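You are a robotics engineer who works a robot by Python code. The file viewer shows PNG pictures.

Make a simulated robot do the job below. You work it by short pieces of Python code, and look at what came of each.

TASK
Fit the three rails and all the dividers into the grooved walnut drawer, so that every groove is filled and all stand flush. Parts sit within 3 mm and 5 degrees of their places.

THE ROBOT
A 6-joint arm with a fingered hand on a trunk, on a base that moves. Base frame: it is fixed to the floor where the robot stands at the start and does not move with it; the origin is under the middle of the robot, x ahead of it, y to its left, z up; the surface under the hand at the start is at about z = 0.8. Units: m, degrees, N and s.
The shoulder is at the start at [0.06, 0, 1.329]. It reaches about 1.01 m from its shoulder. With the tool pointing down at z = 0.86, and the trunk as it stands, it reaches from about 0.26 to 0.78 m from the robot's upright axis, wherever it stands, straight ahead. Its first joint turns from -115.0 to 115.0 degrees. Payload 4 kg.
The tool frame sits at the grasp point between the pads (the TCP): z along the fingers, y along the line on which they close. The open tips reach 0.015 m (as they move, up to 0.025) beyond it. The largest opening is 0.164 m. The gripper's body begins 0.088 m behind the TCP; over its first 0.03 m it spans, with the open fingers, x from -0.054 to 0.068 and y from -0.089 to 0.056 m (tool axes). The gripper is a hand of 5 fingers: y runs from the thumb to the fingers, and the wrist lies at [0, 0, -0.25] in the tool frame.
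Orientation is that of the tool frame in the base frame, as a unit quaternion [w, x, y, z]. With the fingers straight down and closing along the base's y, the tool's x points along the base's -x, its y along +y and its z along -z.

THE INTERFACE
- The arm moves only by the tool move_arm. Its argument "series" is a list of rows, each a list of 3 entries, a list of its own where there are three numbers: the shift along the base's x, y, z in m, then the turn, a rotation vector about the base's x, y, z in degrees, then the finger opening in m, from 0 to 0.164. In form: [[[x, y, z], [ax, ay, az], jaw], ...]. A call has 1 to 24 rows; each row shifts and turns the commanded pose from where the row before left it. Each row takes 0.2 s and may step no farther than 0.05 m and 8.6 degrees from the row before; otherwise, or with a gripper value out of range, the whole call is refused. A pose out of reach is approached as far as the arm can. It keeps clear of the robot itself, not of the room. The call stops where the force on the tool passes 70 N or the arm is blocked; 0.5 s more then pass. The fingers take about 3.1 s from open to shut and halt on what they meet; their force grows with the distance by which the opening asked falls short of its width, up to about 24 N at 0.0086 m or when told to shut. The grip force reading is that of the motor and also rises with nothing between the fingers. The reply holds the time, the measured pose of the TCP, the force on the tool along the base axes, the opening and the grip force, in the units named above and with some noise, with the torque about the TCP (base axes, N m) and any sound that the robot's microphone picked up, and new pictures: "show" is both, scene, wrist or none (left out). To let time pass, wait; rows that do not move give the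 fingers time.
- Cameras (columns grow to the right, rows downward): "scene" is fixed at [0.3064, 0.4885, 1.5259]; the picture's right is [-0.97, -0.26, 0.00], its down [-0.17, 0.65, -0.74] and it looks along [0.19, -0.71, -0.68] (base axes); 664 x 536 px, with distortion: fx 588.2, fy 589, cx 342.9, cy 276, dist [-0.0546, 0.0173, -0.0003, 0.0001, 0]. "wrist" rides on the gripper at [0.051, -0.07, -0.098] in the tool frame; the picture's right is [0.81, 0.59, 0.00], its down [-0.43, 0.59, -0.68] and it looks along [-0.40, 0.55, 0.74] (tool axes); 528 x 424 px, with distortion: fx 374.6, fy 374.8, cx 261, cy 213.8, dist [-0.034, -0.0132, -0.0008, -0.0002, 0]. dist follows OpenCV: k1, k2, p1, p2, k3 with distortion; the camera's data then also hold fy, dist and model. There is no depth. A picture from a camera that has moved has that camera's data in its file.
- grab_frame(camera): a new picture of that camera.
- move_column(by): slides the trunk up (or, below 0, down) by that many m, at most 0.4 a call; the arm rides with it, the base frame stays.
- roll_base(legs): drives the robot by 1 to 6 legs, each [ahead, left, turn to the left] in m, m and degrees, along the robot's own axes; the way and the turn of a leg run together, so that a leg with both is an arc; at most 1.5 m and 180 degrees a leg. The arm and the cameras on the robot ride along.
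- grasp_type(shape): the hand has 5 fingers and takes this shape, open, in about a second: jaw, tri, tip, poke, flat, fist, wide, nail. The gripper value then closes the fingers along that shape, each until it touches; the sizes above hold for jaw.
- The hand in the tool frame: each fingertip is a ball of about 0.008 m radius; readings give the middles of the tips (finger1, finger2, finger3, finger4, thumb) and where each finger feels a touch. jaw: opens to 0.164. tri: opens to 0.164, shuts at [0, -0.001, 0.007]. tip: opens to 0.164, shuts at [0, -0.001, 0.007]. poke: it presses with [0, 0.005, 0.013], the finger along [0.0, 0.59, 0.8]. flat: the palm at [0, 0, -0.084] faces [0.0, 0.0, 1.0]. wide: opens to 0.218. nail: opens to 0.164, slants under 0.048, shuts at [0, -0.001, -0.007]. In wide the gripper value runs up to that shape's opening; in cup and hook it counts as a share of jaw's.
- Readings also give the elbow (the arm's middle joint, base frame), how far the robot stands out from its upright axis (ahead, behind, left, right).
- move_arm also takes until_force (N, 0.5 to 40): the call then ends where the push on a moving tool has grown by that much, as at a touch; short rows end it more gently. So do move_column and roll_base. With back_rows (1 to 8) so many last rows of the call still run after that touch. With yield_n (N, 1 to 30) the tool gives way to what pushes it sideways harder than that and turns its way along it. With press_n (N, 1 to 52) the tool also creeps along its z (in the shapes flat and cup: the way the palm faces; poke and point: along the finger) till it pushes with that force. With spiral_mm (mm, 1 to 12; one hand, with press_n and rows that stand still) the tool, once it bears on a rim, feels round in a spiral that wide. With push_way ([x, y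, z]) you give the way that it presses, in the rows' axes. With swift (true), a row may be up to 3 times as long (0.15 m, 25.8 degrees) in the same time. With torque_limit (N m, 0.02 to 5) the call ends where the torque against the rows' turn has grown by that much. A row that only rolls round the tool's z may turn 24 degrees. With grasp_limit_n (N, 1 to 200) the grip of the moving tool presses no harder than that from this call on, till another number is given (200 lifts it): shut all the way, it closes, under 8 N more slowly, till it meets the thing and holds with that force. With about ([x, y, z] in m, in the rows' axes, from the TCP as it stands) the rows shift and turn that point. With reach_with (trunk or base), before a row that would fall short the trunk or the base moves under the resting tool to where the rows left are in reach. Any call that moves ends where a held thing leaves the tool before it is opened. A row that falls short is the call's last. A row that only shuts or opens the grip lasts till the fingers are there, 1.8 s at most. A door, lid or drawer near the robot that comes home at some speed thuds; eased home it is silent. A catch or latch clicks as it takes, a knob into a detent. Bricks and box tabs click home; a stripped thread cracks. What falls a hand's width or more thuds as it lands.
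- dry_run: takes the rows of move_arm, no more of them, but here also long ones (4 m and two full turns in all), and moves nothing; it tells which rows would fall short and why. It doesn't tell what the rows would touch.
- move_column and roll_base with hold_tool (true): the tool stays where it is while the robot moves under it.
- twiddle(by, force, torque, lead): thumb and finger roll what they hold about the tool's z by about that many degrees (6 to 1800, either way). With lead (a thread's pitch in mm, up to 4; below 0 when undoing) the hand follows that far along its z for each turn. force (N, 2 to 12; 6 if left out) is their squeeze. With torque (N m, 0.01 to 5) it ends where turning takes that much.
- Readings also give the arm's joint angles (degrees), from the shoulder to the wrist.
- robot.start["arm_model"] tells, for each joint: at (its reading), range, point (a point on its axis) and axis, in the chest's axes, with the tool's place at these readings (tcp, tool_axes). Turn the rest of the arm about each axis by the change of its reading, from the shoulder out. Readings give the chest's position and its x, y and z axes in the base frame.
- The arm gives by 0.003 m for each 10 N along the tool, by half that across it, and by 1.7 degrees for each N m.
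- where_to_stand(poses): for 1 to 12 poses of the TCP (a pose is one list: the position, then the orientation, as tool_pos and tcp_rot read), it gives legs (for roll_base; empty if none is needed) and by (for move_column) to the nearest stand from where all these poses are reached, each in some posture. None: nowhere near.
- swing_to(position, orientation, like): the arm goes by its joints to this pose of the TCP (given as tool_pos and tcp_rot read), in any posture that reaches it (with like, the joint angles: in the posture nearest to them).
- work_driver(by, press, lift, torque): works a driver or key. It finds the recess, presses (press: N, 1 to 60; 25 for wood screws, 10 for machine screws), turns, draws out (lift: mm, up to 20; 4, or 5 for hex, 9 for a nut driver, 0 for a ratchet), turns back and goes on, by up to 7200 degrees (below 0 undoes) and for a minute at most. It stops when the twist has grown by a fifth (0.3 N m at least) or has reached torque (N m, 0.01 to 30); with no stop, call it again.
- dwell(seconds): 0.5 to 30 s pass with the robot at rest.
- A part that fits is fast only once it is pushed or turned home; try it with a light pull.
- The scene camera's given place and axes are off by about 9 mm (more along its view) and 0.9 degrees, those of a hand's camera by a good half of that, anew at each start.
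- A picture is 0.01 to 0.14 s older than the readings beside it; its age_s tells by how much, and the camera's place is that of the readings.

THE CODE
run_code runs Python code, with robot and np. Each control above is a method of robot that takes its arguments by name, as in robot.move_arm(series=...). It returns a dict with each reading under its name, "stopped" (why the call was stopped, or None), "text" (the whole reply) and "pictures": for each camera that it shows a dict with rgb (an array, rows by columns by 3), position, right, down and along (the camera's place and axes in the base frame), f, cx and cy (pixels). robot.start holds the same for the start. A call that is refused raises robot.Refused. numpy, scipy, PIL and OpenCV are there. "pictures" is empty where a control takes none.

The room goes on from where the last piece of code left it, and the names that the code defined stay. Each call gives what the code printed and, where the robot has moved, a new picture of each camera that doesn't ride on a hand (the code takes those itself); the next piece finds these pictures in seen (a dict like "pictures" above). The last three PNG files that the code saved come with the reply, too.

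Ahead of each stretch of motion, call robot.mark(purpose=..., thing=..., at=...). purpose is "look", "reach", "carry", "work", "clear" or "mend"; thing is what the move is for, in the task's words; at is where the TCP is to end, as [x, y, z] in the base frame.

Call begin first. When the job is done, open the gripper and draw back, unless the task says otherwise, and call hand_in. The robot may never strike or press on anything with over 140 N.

Request:
begin()

```text
The code runs in /workdir/runs/start0.
time: 0.0
tool_pos: [0.322, -0.3651, 1.054]
tcp_rot: [0.0, 0.0, 1.0, 0.0]
force: [0.5, 0.0, 0.0]
moment: [-0.02, -0.01, 0.01]
finger_gap: 0.1638
grip_force: 0.2
shape: jaw
fingertips: [[0.0843, -0.0277, 0.0071], [0.0525, 0.073, 0.0069], [-0.0527, 0.0733, 0.0073], [-0.0845, -0.0276, 0.0067], [0.0002, -0.0901, 0.0067]]
joint angles: [54.4, 27.5, 0.0, 119.8, 0.0, 32.7, -144.3]
elbow: [0.1748, -0.1598, 1.6249]
trunk travel left (down, up): [-0.857, 0.133]
robot x, y, heading: [-0.0028, 0.0028, 0.1]
stands out: [0.419, 0.308, 0.308, 0.464]
chest position: [0.0014, -0.0004, 1.3285]
chest axes: [[1.0, 0.0, -0.0007], [0.0, 1.0, 0.0006], [0.0007, -0.0006, 1.0]]
at 0 s; pictures: scene
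```

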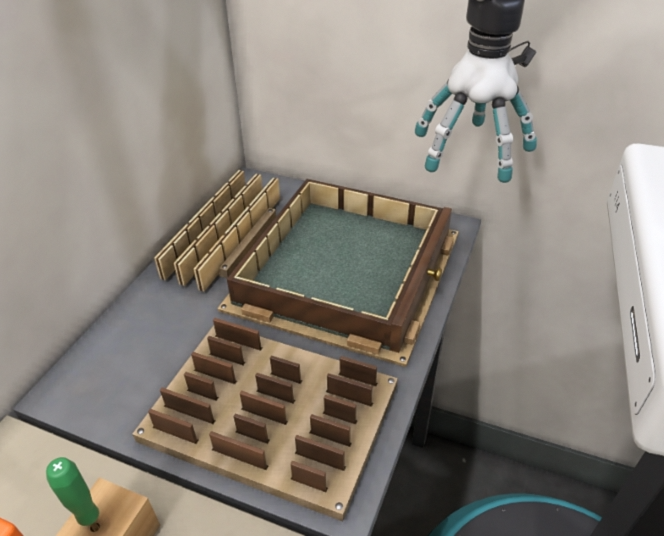

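```python
import numpy as np, cv2, json
from PIL import Image
print(robot.start.keys())
for k,v in robot.start.items():
    if k!='pictures': print(k, v)
for k,p in robot.start['pictures'].items():
    print(k, {a:b for a,b in p.items() if a!='rgb'})
r=robot.grab_frame(camera='wrist')
print(r.keys()); print(r['text'])
pw=r['pictures']['wrist']
print({a:b for a,b in pw.items() if a!='rgb'})
Image.fromarray(pw['rgb']).resize((1056,848),Image.LANCZOS).save('w0.png')
r=robot.grab_frame(camera='scene')
ps=r['pictures']['scene']
Image.fromarray(ps['rgb'][150:530,120:490]).resize((370*3,380*3),Image.LANCZOS).save('s0.png')
```

```text
dict_keys(['stopped', 'text', 'time', 'tool_pos', 'tcp_rot', 'force', 'moment', 'finger_gap', 'grip_force', 'shape', 'fingertips', 'joint angles', 'elbow', 'trunk travel left (down, up)', 'robot x, y, heading', 'stands out', 'chest position', 'chest axes', 'pictures', 'arm_model'])
stopped None
text time: 0.0
tool_pos: [0.322, -0.3651, 1.054]
tcp_rot: [0.0, 0.0, 1.0, 0.0]
force: [0.5, 0.0, 0.0]
moment: [-0.02, -0.01, 0.01]
finger_gap: 0.1638
grip_force: 0.2
shape: jaw
fingertips: [[0.0843, -0.0277, 0.0071], [0.0525, 0.073, 0.0069], [-0.0527, 0.0733, 0.0073], [-0.0845, -0.0276, 0.0067], [0.0002, -0.0901, 0.0067]]
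joint angles: [54.4, 27.5, 0.0, 119.8, 0.0, 32.7, -144.3]
elbow: [0.1748, -0.1598, 1.6249]
trunk travel left (down, up): [-0.857, 0.133]
robot x, y, heading: [-0.0028, 0.0028, 0.1]
stands out: [0.419, 0.308, 0.308, 0.464]
chest position: [0.0014, -0.0004, 1.3285]
chest axes: [[1.0, 0.0, -0.0007], [0.0, 1.0, 0.0006], [0.0007, -0.0006, 1.0]]
time 0.0
tool_pos [0.322, -0.3651, 1.054]
tcp_rot [0.0, 0.0, 1.0, 0.0]
force [0.5, 0.0, 0.0]
moment [-0.02, -0.01, 0.01]
finger_gap 0.1638
grip_force 0.2
shape jaw
fingertips [[0.0843, -0.0277, 0.0071], [0.0525, 0.073, 0.0069], [-0.0527, 0.0733, 0.0073], [-0.0845, -0.0276, 0.0067], [0.0002, -0.0901, 0.0067]]
joint angles [54.4, 27.5, 0.0, 119.8, 0.0, 32.7, -144.3]
elbow [0.1748, -0.1598, 1.6249]
trunk travel left (down, up) [-0.857, 0.133]
robot x, y, heading [-0.0028, 0.0028, 0.1]
stands out [0.419, 0.308, 0.308, 0.464]
chest position [0.0014, -0.0004, 1.3285]
chest axes [[1.0, 0.0, -0.0007], [0.0, 1.0, 0.0006], [0.0007, -0.0006, 1.0]]
arm_model {'at': [54.35, 27.49, 0.0, 119.84, -0.01, 32.68, -144.35], 'range': [[-112.0, 112.0], [-18.0, 155.0], [0.0, 0.0], [2.0, 147.0], [-164.0, 164.0], [-81.0, 81.0], [-172.0, 172.0]], 'point': [[0.0592, 0.0007, -0.0996], [0.0591, 0.0008, 0.0004], [0.0875, -0.0389, 0.0943], [0.1739, -0.1595, 0.2955], [0.2338, -0.2429, 0.2077], [0.3204, -0.3636, -0.0235], [0.3205, -0.3637, -0.0935]], 'axis': [[0.0007, -0.0006, -1.0], [0.8126, 0.5828, 0.0002], [0.0, 0.0, 0.0], [0.8126, 0.5828, 0.0002], [0.3152, -0.4392, -0.8413], [0.8125, 0.5829, 0.0001], [0.0006, -0.0006, -1.0]], 'slides': [False, False, False, False, False, False, False], 'tcp': [0.3206, -0.3638, -0.2735], 'tool_axes': [[-1.0, -0.0001, -0.0006], [-0.0001, 1.0, -0.0006], [0.0006, -0.0006, -1.0]]}
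scene {'position': array([0.3064, 0.4885, 1.5259]), 'right': array([-0.9665, -0.2565,  0.    ]), 'down': array([-0.1732,  0.6525, -0.7377]), 'along': array([ 0.1892, -0.7131, -0.6751]), 'f': 588.2, 'cx': 342.9, 'cy': 276.0, 'fy': 589.0, 'dist': array([-0.0546,  0.0173, -0.0003,  0.0001,  0.    ]), 'model': 'radial', 'age_s': 0.044}
wrist {'position': array([ 0.2708, -0.436 ,  1.1512]), 'right': array([-8.082e-01,  5.889e-01, -1.000e-04]), 'down': array([0.4327, 0.5941, 0.6781]), 'along': array([ 0.3994,  0.548 , -0.7349]), 'f': 374.6, 'cx': 261.0, 'cy': 213.8, 'fy': 374.8, 'dist': array([-0.034 , -0.0132, -0.0008, -0.0002,  0.    ]), 'model': 'radial', 'age_s': 0.052}
dict_keys(['stopped', 'text', 'taken', 'pictures'])
taken
{'position': array([ 0.2708, -0.436 ,  1.1512]), 'right': array([-8.082e-01,  5.889e-01, -1.000e-04]), 'down': array([0.4327, 0.5941, 0.6781]), 'along': array([ 0.3994,  0.548 , -0.7349]), 'f': 374.6, 'cx': 261.0, 'cy': 213.8, 'fy': 374.8, 'dist': array([-0.034 , -0.0132, -0.0008, -0.0002,  0.    ]), 'model': 'radial', 'age_s': 0.052}
at 0 s; pictures: w0.png, s0.png
```

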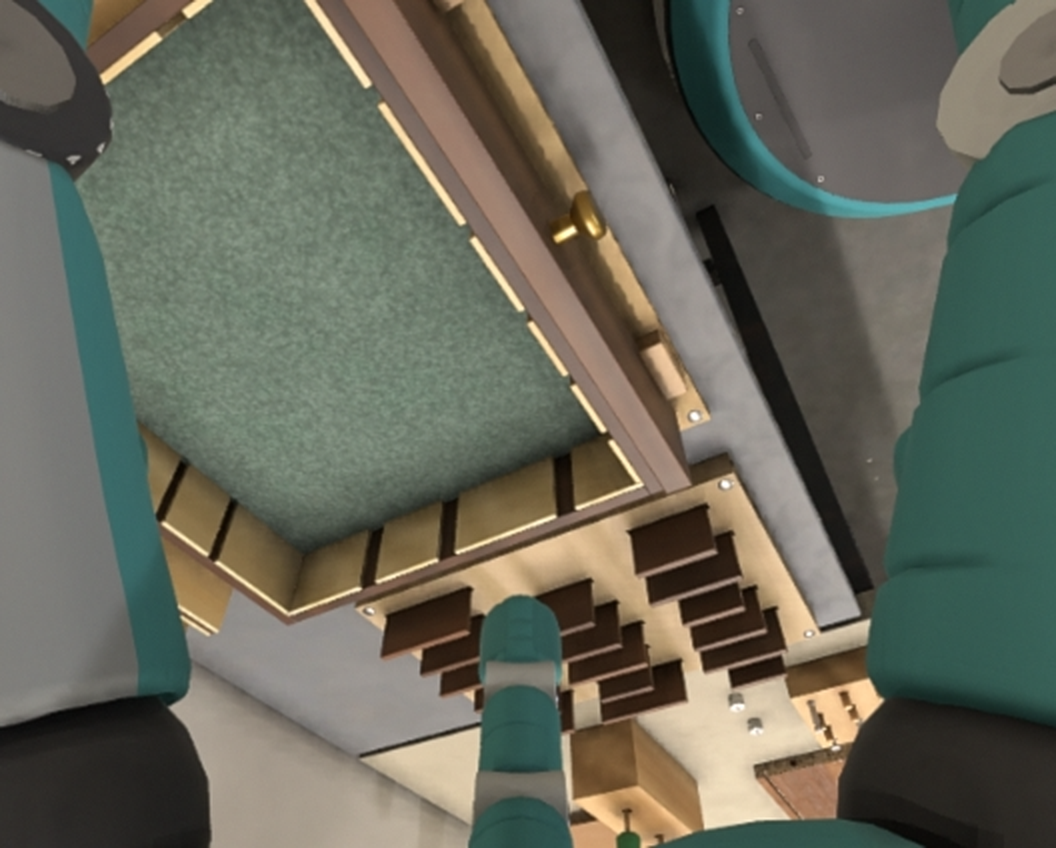

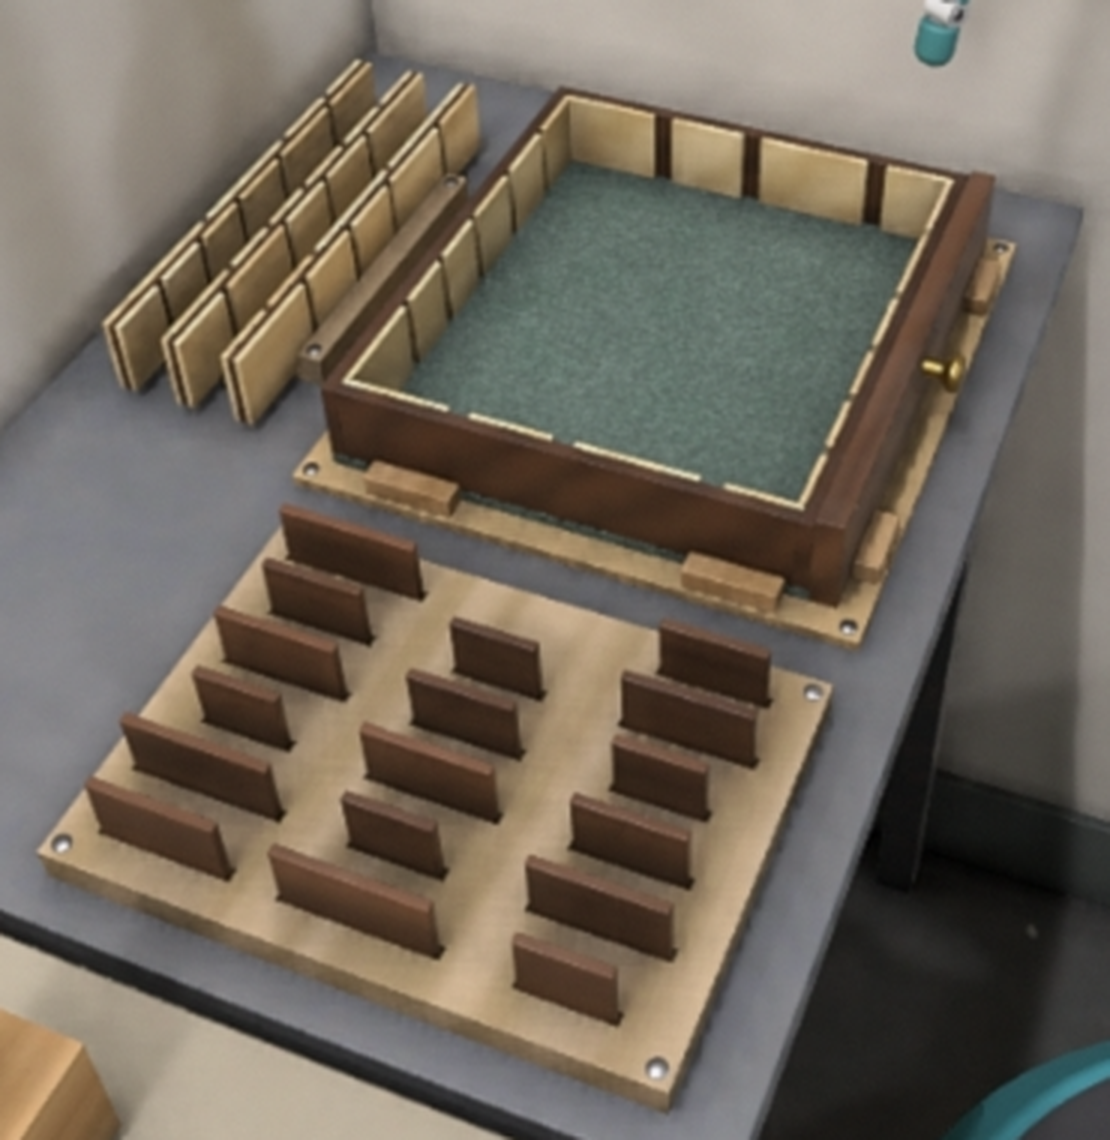

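```python
import time, pickle
from scipy.spatial.transform import Rotation as Rot
def grab(cam,n=8):
    ims=[]
    for i in range(n):
        p=robot.grab_frame(camera=cam)['pictures'][cam]
        ims.append(p['rgb'].astype(np.float32))
    q=dict(p); q['rgb']=np.mean(ims,0); q['all']=ims
    return q
t=time.time()
S0=grab('scene',16); W0=grab('wrist',12)
print(time.time()-t, np.std(S0['all'],0).mean(), np.std(W0['all'],0).mean())
def zoom(p,x0,y0,x1,y1,s,name,gamma=1.0,grid=0,pts=None):
    im=p['rgb'] if isinstance(p,dict) else p
    M=np.array([[s,0,-x0*s+ (s-1)/2],[0,s,-y0*s+(s-1)/2]],float)
    z=cv2.warpAffine(im.astype(np.float32),M,(int((x1-x0)*s),int((y1-y0)*s)),flags=cv2.INTER_CUBIC)
    z=(np.clip(z/255,0,1)**gamma*255).astype(np.uint8).copy()
    if grid:
        for x in range((x0//grid+1)*grid,x1,grid):
            X=int((x-x0)*s+(s-1)/2); cv2.line(z,(X,0),(X,8),(255,255,0),1); cv2.putText(z,str(x),(X-12,20),0,0.4,(255,255,0),1)
        for y in range((y0//grid+1)*grid,y1,grid):
            Y=int((y-y0)*s+(s-1)/2); cv2.line(z,(0,Y),(8,Y),(255,255,0),1); cv2.putText(z,str(y),(10,Y+4),0,0.4,(255,255,0),1)
    if pts is not None:
        for (x,y) in pts:
            cv2.circle(z,(int(round((x-x0)*s+(s-1)/2)),int(round((y-y0)*s+(s-1)/2))),2,(255,0,0),-1)
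    Image.fromarray(z).save(name); return z
zoom(S0,145,160,295,300,8,'a.png',0.8,10)
zoom(S0,210,170,470,370,5,'b.png',0.8,20)
zoom(S0,125,310,405,525,4.5,'c.png',0.8,20)
```

```text
15.093007802963257 0.72889304 3.9833252
at 0 s; pictures: a.png, b.png, c.png
```

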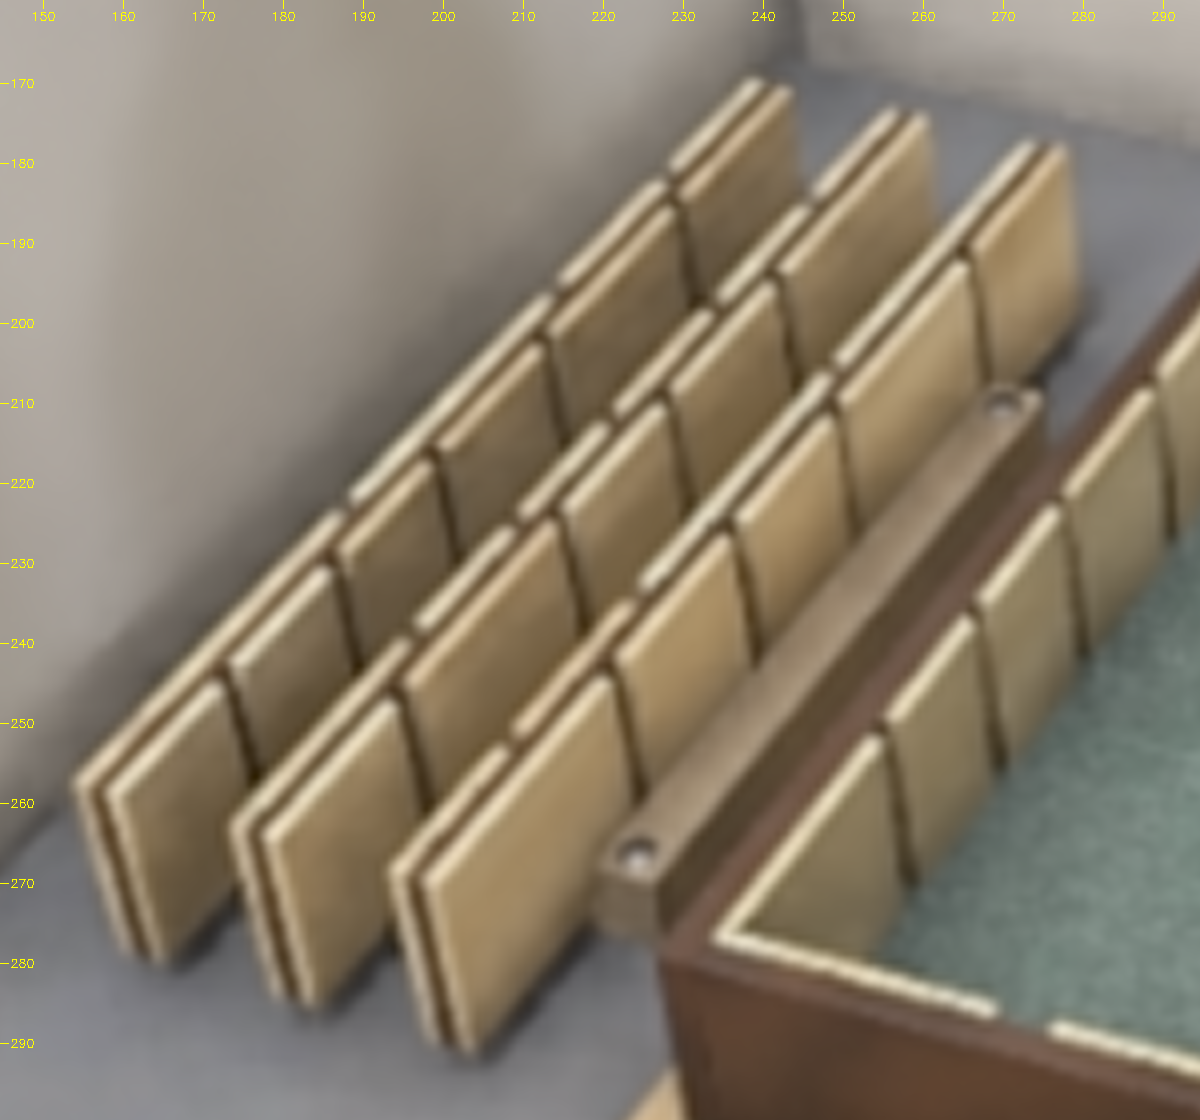

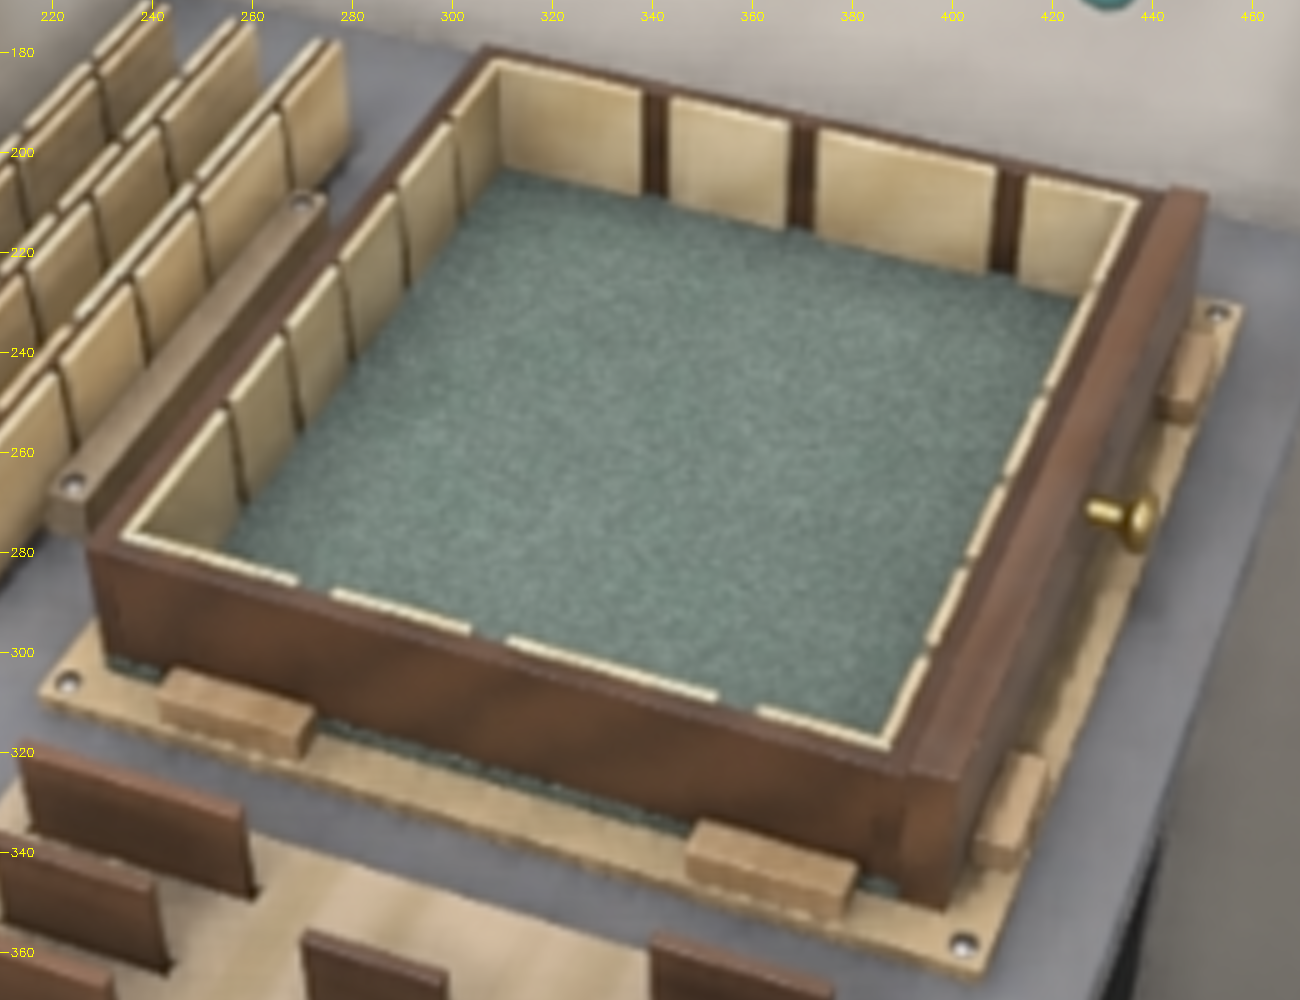

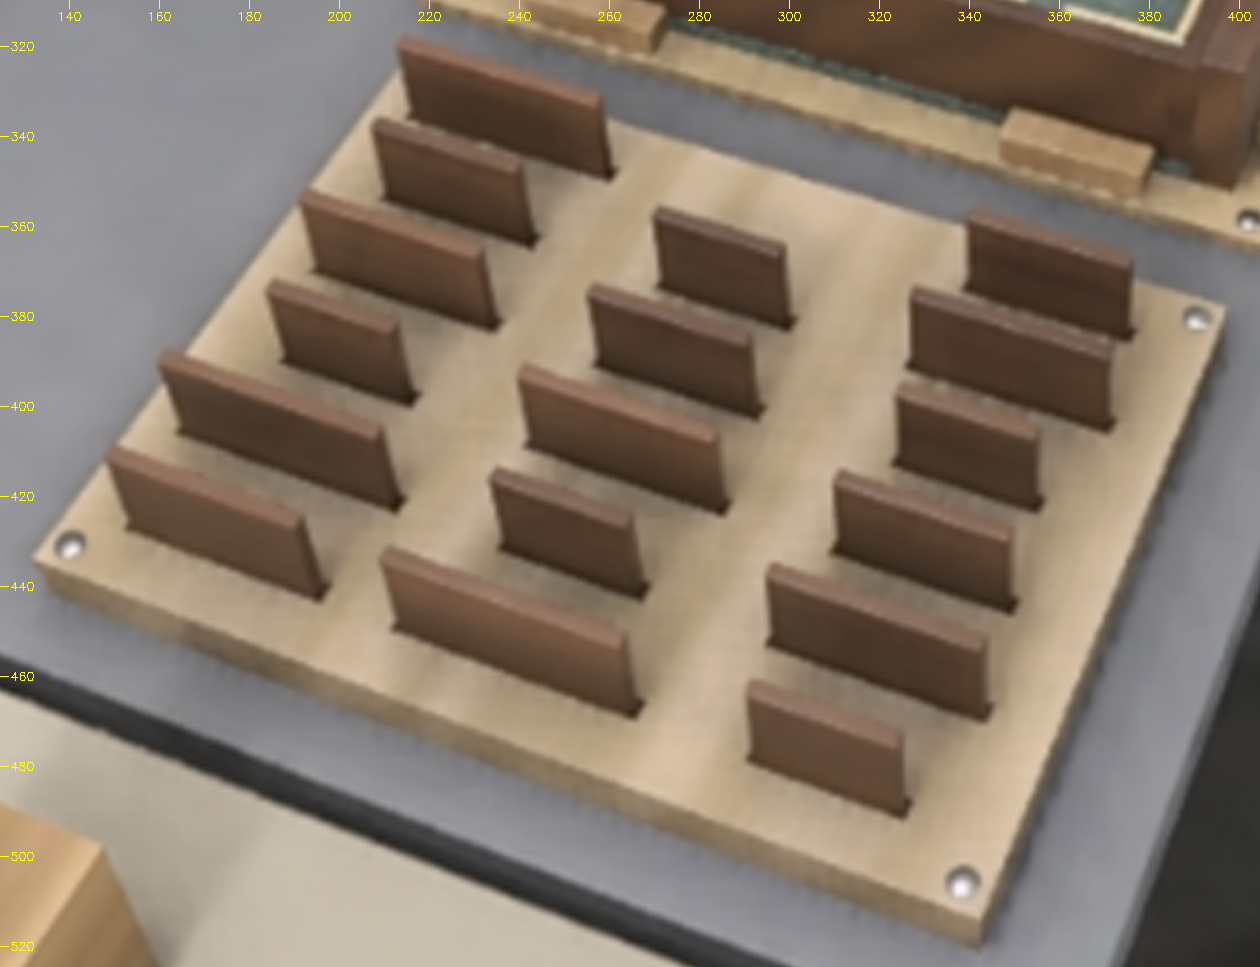

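```python
zoom(W0,30,0,300,200,4.5,'a.png',0.8,20)
zoom(W0,60,170,370,330,4,'b.png',0.8,20)
zoom(W0,170,210,440,380,4.5,'c.png',0.8,20)
```

```text
at 0 s; pictures: a.png, b.png, c.png
```

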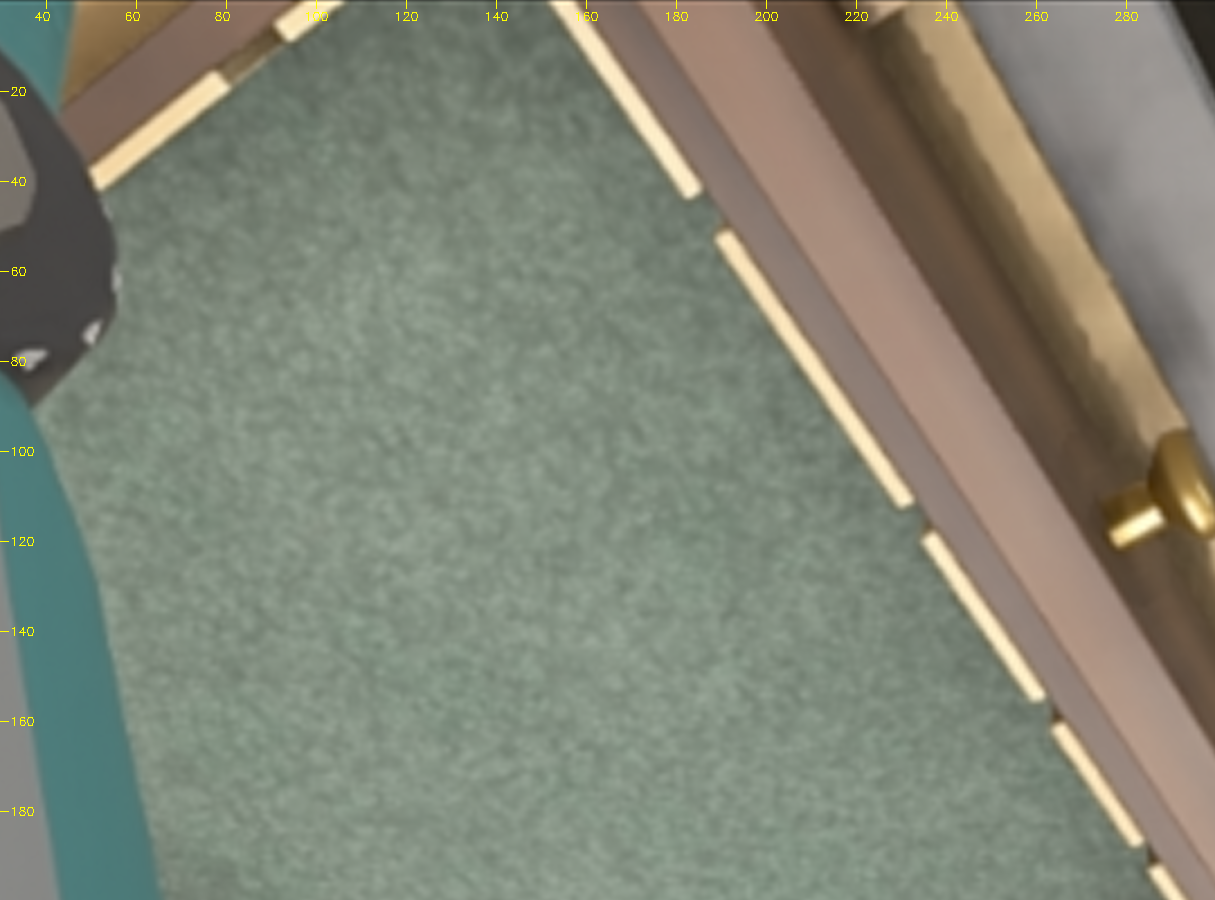

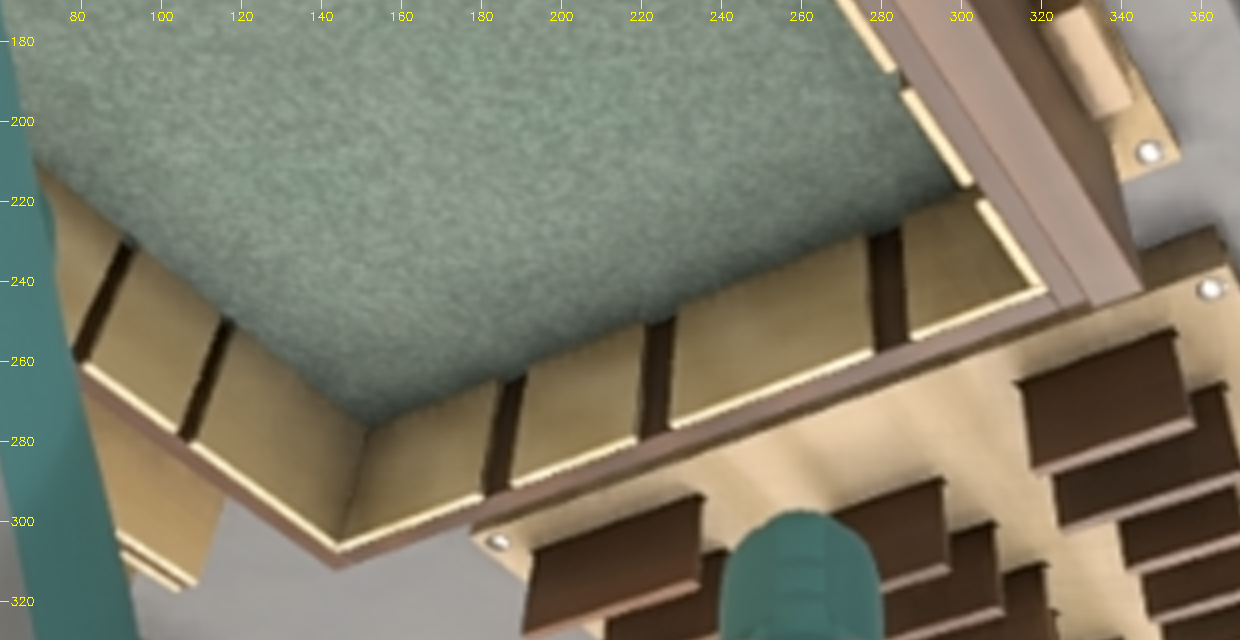

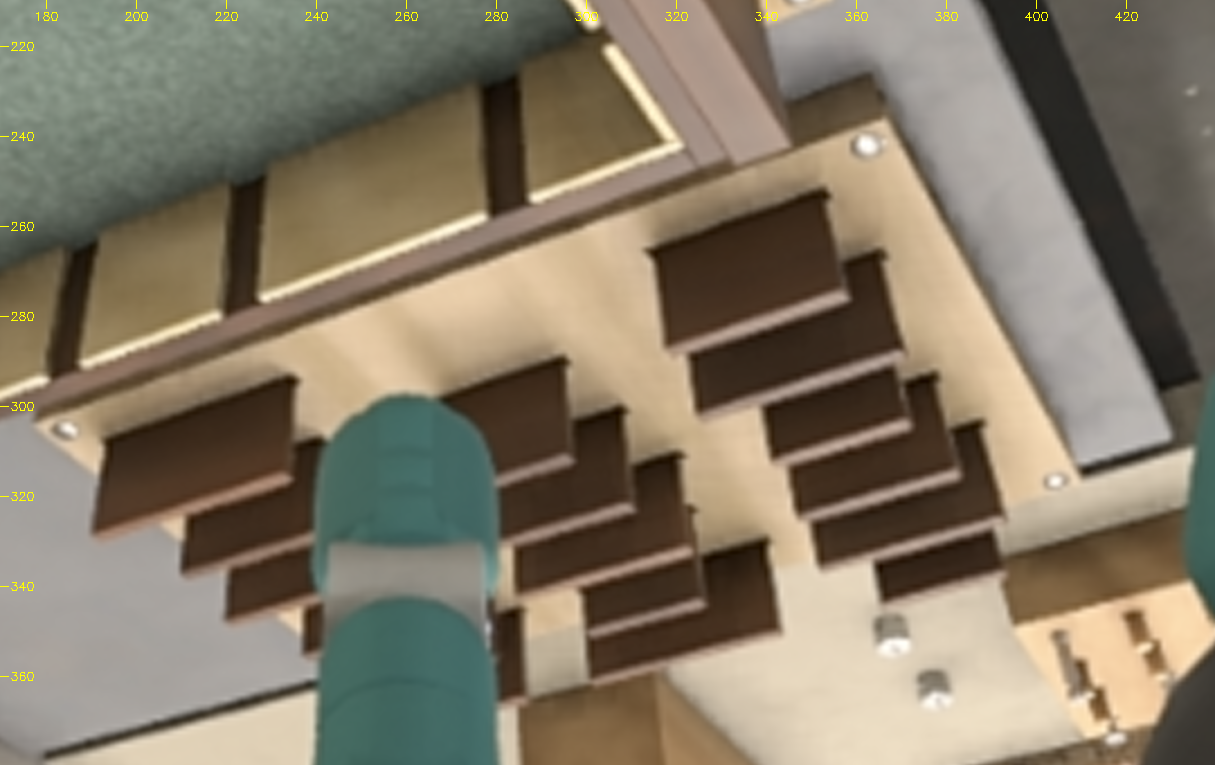

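```python
from scipy.optimize import least_squares
np.set_printoptions(precision=4,suppress=True,linewidth=160)
def camRC(p):
    R=np.array([p['right'],p['down'],p['along']],float)
    u,s,vt=np.linalg.svd(R); return u@vt,np.array(p['position'],float)
def Kof(p): return np.array([[p['f'],0,p['cx']],[0,p['fy'],p['cy']],[0,0,1.]])
def proj(p,X):
    R,C=camRC(p); X=np.atleast_2d(np.array(X,float)); Y=(X-C)@R.T
    x=Y[:,0]/Y[:,2]; y=Y[:,1]/Y[:,2]; k1,k2,p1,p2,k3=p['dist']; r2=x*x+y*y
    f=1+k1*r2+k2*r2*r2
    xd=x*f+2*p1*x*y+p2*(r2+2*x*x); yd=y*f+p1*(r2+2*y*y)+2*p2*x*y
    return np.stack([p['f']*xd+p['cx'],p['fy']*yd+p['cy']],1)
def ray(p,uv):
    R,C=camRC(p); n=cv2.undistortPointsIter(np.array(uv,float).reshape(-1,1,2),Kof(p),np.array(p['dist'],float),None,None,(3,50,1e-9)).reshape(-1,2)
    d=np.c_[n,np.ones(len(n))]@R; return C,d/np.linalg.norm(d,axis=1)[:,None]
def onz(p,uv,z):
    C,d=ray(p,uv); return C+d*((z-C[2])/d[:,2])[:,None]
def tri(obs):
    A=np.zeros((3,3)); b=np.zeros(3)
    for p,uv in obs:
        C,d=ray(p,uv); d=d[0]; M=np.eye(3)-np.outer(d,d); A+=M; b+=M@C
    X=np.linalg.solve(A,b)
    return X,[ (proj(p,X)[0]-np.array(uv)).round(1) for p,uv in obs]
cor={'plate screw':((402.5,358.5),(347,207.5)),'rack s1':((390.5,380.7),(362.4,242)),'rack s2':((338.3,506.3),(404.2,316.5)),
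'c+y-x':((386.5,318),(319.5,241.5)),'c+y+x':((235.5,276.8),(144,306.3)),
'g3':((272.3,287),(184,292)),'g2':((307.3,296.5),(223,278.3)),'g1':((357,310),(282.5,256)),
'f1':((395.5,299.5),(303.5,217.7)),'f2':((402.7,282),(284.7,189.5)),'f3':((410,266),(263,158)),'f4':((418,248),(233.5,115)),
'g1far':((412,203.8),(86.5,11.5))}
for k,(a,b) in cor.items(): print(k,*tri([(S0,a),(W0,b)]))
```

```text
plate screw [ 0.3687 -0.117   0.7977] [array([0.1, 0.1]), array([-0.1,  0.1])]
rack s1 [ 0.3772 -0.0599  0.8096] [array([0.1, 0.1]), array([-0.1,  0.1])]
rack s2 [0.4012 0.1518 0.8088] [array([0.5, 0.2]), array([-0.4,  0.2])]
c+y-x [ 0.4026 -0.1417  0.8567] [array([0.3, 0.2]), array([-0.4,  0.2])]
c+y+x [ 0.6681 -0.1699  0.8562] [array([0.2, 0.3]), array([-0.4,  0.3])]
g3 [ 0.5989 -0.1617  0.8564] [array([0.4, 0.5]), array([-0.7,  0.5])]
g2 [ 0.5363 -0.1549  0.8572] [array([0.3, 0.3]), array([-0.5,  0.3])]
g1 [ 0.4511 -0.1462  0.8571] [array([0.4, 0.3]), array([-0.5,  0.3])]
f1 [ 0.3971 -0.1852  0.8573] [array([0.1, 0.1]), array([-0.2,  0.1])]
f2 [ 0.3929 -0.2292  0.8567] [array([0.5, 0.3]), array([-0.8,  0.5])]
f3 [ 0.3883 -0.2727  0.8562] [array([0.4, 0.2]), array([-0.7,  0.4])]
f4 [ 0.3829 -0.3238  0.8563] [array([0.4, 0.2]), array([-0.9,  0.5])]
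g1far [ 0.4162 -0.4519  0.8578] [array([0.4, 0.3]), array([-1.1,  0.6])]
at 0 s; pictures: none, as the robot has not moved
```

```python
def ortho(p,org,ang,z,ur,vr,ppm=3,gamma=0.8,grid=20):
    # u along (cos,sin); v along (-sin,cos). picture: columns = v increasing to the LEFT?, keep simple: col=u, row=-v
    a=np.radians(ang); eu=np.array([np.cos(a),np.sin(a),0]); ev=np.array([-np.sin(a),np.cos(a),0])
    us=np.arange(ur[0],ur[1],1/ppm); vs=np.arange(vr[1],vr[0],-1/ppm)
    U,V=np.meshgrid(us,vs)
    X=np.array([org[0],org[1],z])+U.reshape(-1,1)*eu/1000+V.reshape(-1,1)*ev/1000
    uv=proj(p,X).astype(np.float32).reshape(U.shape+(2,))
    im=cv2.remap(p['rgb'].astype(np.float32),uv[...,0],uv[...,1],cv2.INTER_CUBIC)
    z8=(np.clip(im/255,0,1)**gamma*255).astype(np.uint8).copy()
    if grid:
        for u in range(int(np.ceil(ur[0]/grid))*grid,int(ur[1]),grid):
            Xp=int(round((u-ur[0])*ppm)); cv2.line(z8,(Xp,0),(Xp,8),(255,255,0),1); cv2.putText(z8,str(u),(Xp-12,20),0,0.4,(255,255,0),1)
        for v in range(int(np.ceil(vr[0]/grid))*grid,int(vr[1]),grid):
            Yp=int(round((vr[1]-v)*ppm)); cv2.line(z8,(0,Yp),(8,Yp),(255,255,0),1); cv2.putText(z8,str(v),(10,Yp+4),0,0.4,(255,255,0),1)
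    return z8
def save(z,n): Image.fromarray(z).save(n)
save(ortho(S0,(0.4026,-0.1417),-6.2,0.8568,(-40,440),(-340,30),2.8),'a.png')
save(ortho(W0,(0.4026,-0.1417),-6.2,0.8568,(-40,440),(-340,30),2.8),'b.png')
# heights
for nm,top,bot in [('rail3 near end',(198,270.5),(203.5,291)),('rail2',(178,264.5),(184,285.5)),('rail1',(158.5,259.3),(164.5,280)),('div',(325.5,473.5),(326,491)),('div',(263,453.5),(266,469))]:
    for zb in (0.792,0.797,0.809):
        B=onz(S0,bot,zb)[0]
        r=least_squares(lambda h: proj(S0,B+[0,0,h[0]])[0]-top,[0.04])
        print(nm,zb,B,r.x,r.fun)
print(tri([(S0,(198,270.5)),(W0,(108,315))]))
print(tri([(S0,(376,367)),(W0,(358,275.5))]))
print(tri([(S0,(340,357.5)),(W0,(318.5,287.5))]))
print(tri([(S0,(213.7,319)),(W0,(190.5,328))]))
print(tri([(S0,(258,331)),(W0,(234.5,316.3))]))
```

```text
rail3 near end 0.792 [ 0.7448 -0.1835  0.792 ] [0.0501] [ 0.917  -0.2026]
rail3 near end 0.797 [ 0.7418 -0.1789  0.797 ] [0.0498] [ 0.917  -0.2026]
rail3 near end 0.809 [ 0.7347 -0.1679  0.809 ] [0.0489] [ 0.917  -0.2026]
rail2 0.792 [ 0.7855 -0.1875  0.792 ] [0.0513] [ 0.7131 -0.1776]
rail2 0.797 [ 0.7823 -0.1829  0.797 ] [0.051] [ 0.7131 -0.1776]
rail2 0.809 [ 0.7744 -0.1719  0.809 ] [0.0502] [ 0.7131 -0.1776]
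rail1 0.792 [ 0.8272 -0.1917  0.792 ] [0.0505] [ 0.2408 -0.0666]
rail1 0.797 [ 0.8236 -0.1871  0.797 ] [0.0502] [ 0.2408 -0.0666]
rail1 0.809 [ 0.8151 -0.1759  0.809 ] [0.0493] [ 0.2408 -0.0666]
div 0.792 [0.4254 0.1274 0.792 ] [0.0461] [-0.226   0.0094]
div 0.797 [0.4246 0.1299 0.797 ] [0.0458] [-0.226   0.0094]
div 0.809 [0.4227 0.1358 0.809 ] [0.045] [-0.226   0.0094]
div 0.792 [0.5136 0.1178 0.792 ] [0.0402] [ 0.231  -0.0411]
div 0.797 [0.5122 0.1203 0.797 ] [0.0399] [ 0.231  -0.0411]
div 0.809 [0.5088 0.1264 0.809 ] [0.0393] [ 0.231  -0.0411]
(array([ 0.7425, -0.1773,  0.8469]), [array([0.2, 0.3]), array([-0.3,  0.3])])
(array([ 0.3981, -0.0484,  0.8492]), [array([0.5, 0.2]), array([-0.6,  0.3])])
(array([ 0.454 , -0.0537,  0.8472]), [array([0.5, 0.3]), array([-0.5,  0.3])])
(array([ 0.6682, -0.0779,  0.8465]), [array([0.4, 0.5]), array([-0.5,  0.4])])
(array([ 0.5885, -0.0685,  0.8504]), [array([0.8, 0.8]), array([-0.9,  0.7])])
at 0 s; pictures: a.png, b.png
```

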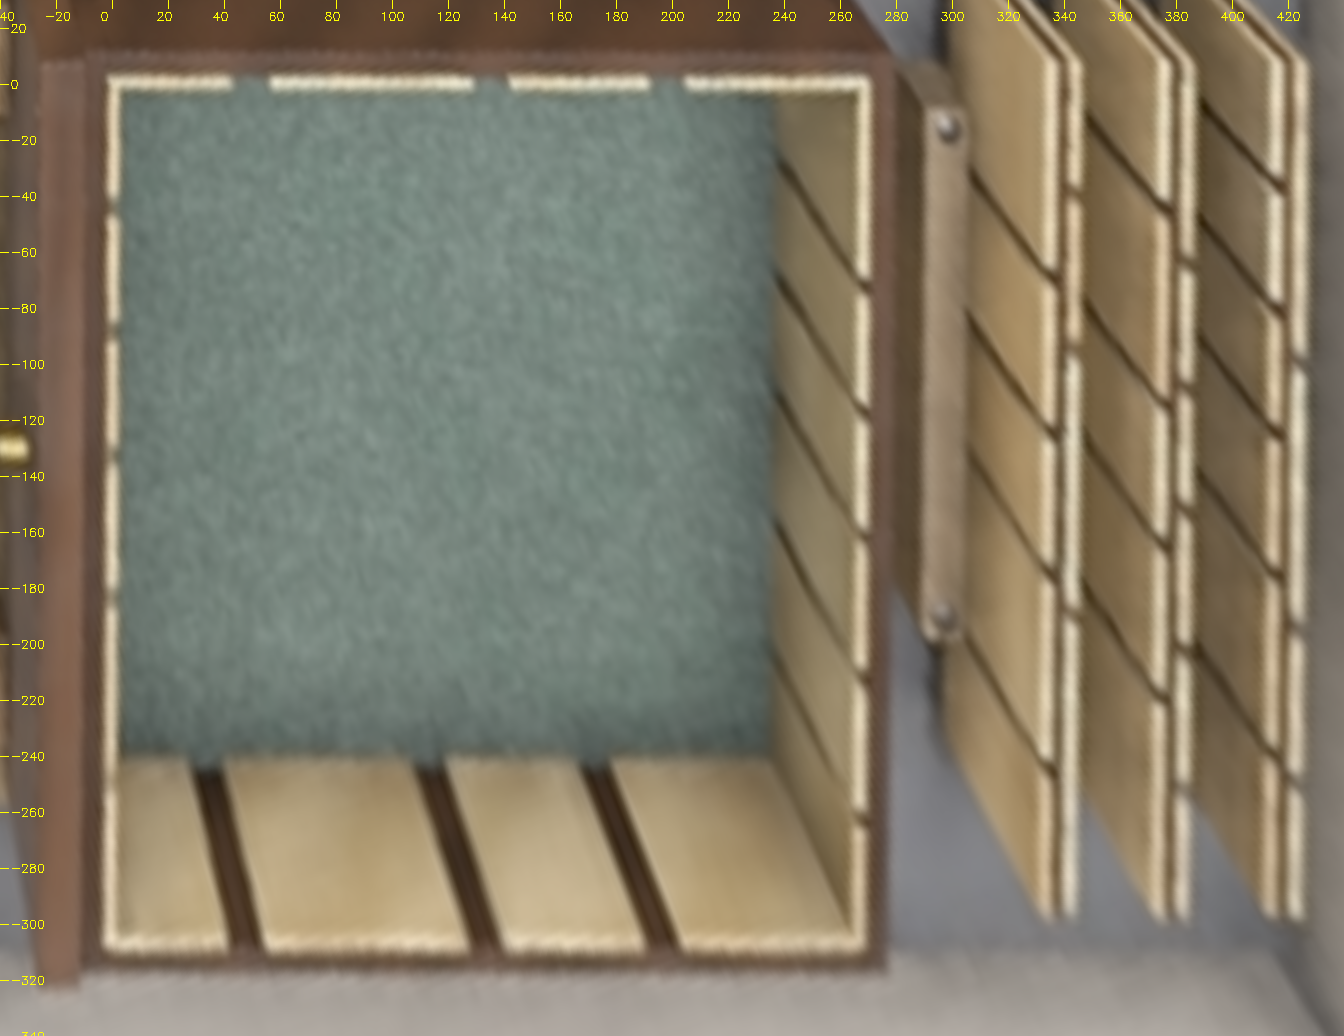

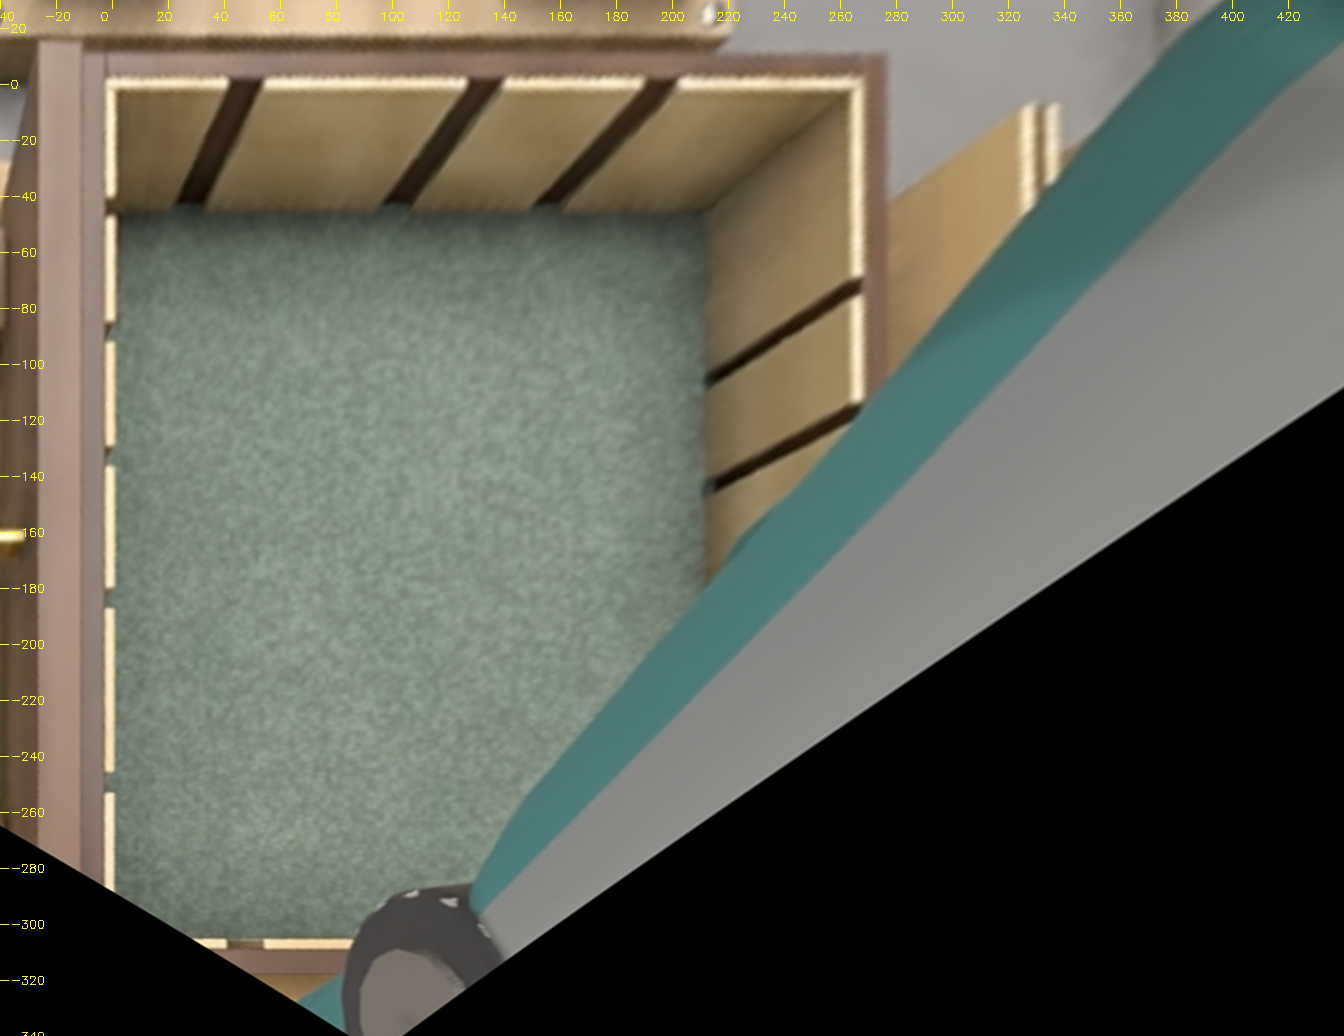

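```python
save(ortho(S0,(0.4026,-0.1417),-6.2,0.8470,(320,450),(-330,10),4.0),'a.png')
save(ortho(S0,(0.4026,-0.1417),-6.2,0.8485,(-50,300),(60,330),3.6),'b.png')
save(ortho(W0,(0.4026,-0.1417),-6.2,0.8485,(-50,300),(60,330),3.6),'c.png')
```

```text
at 0 s; pictures: a.png, b.png, c.png
```

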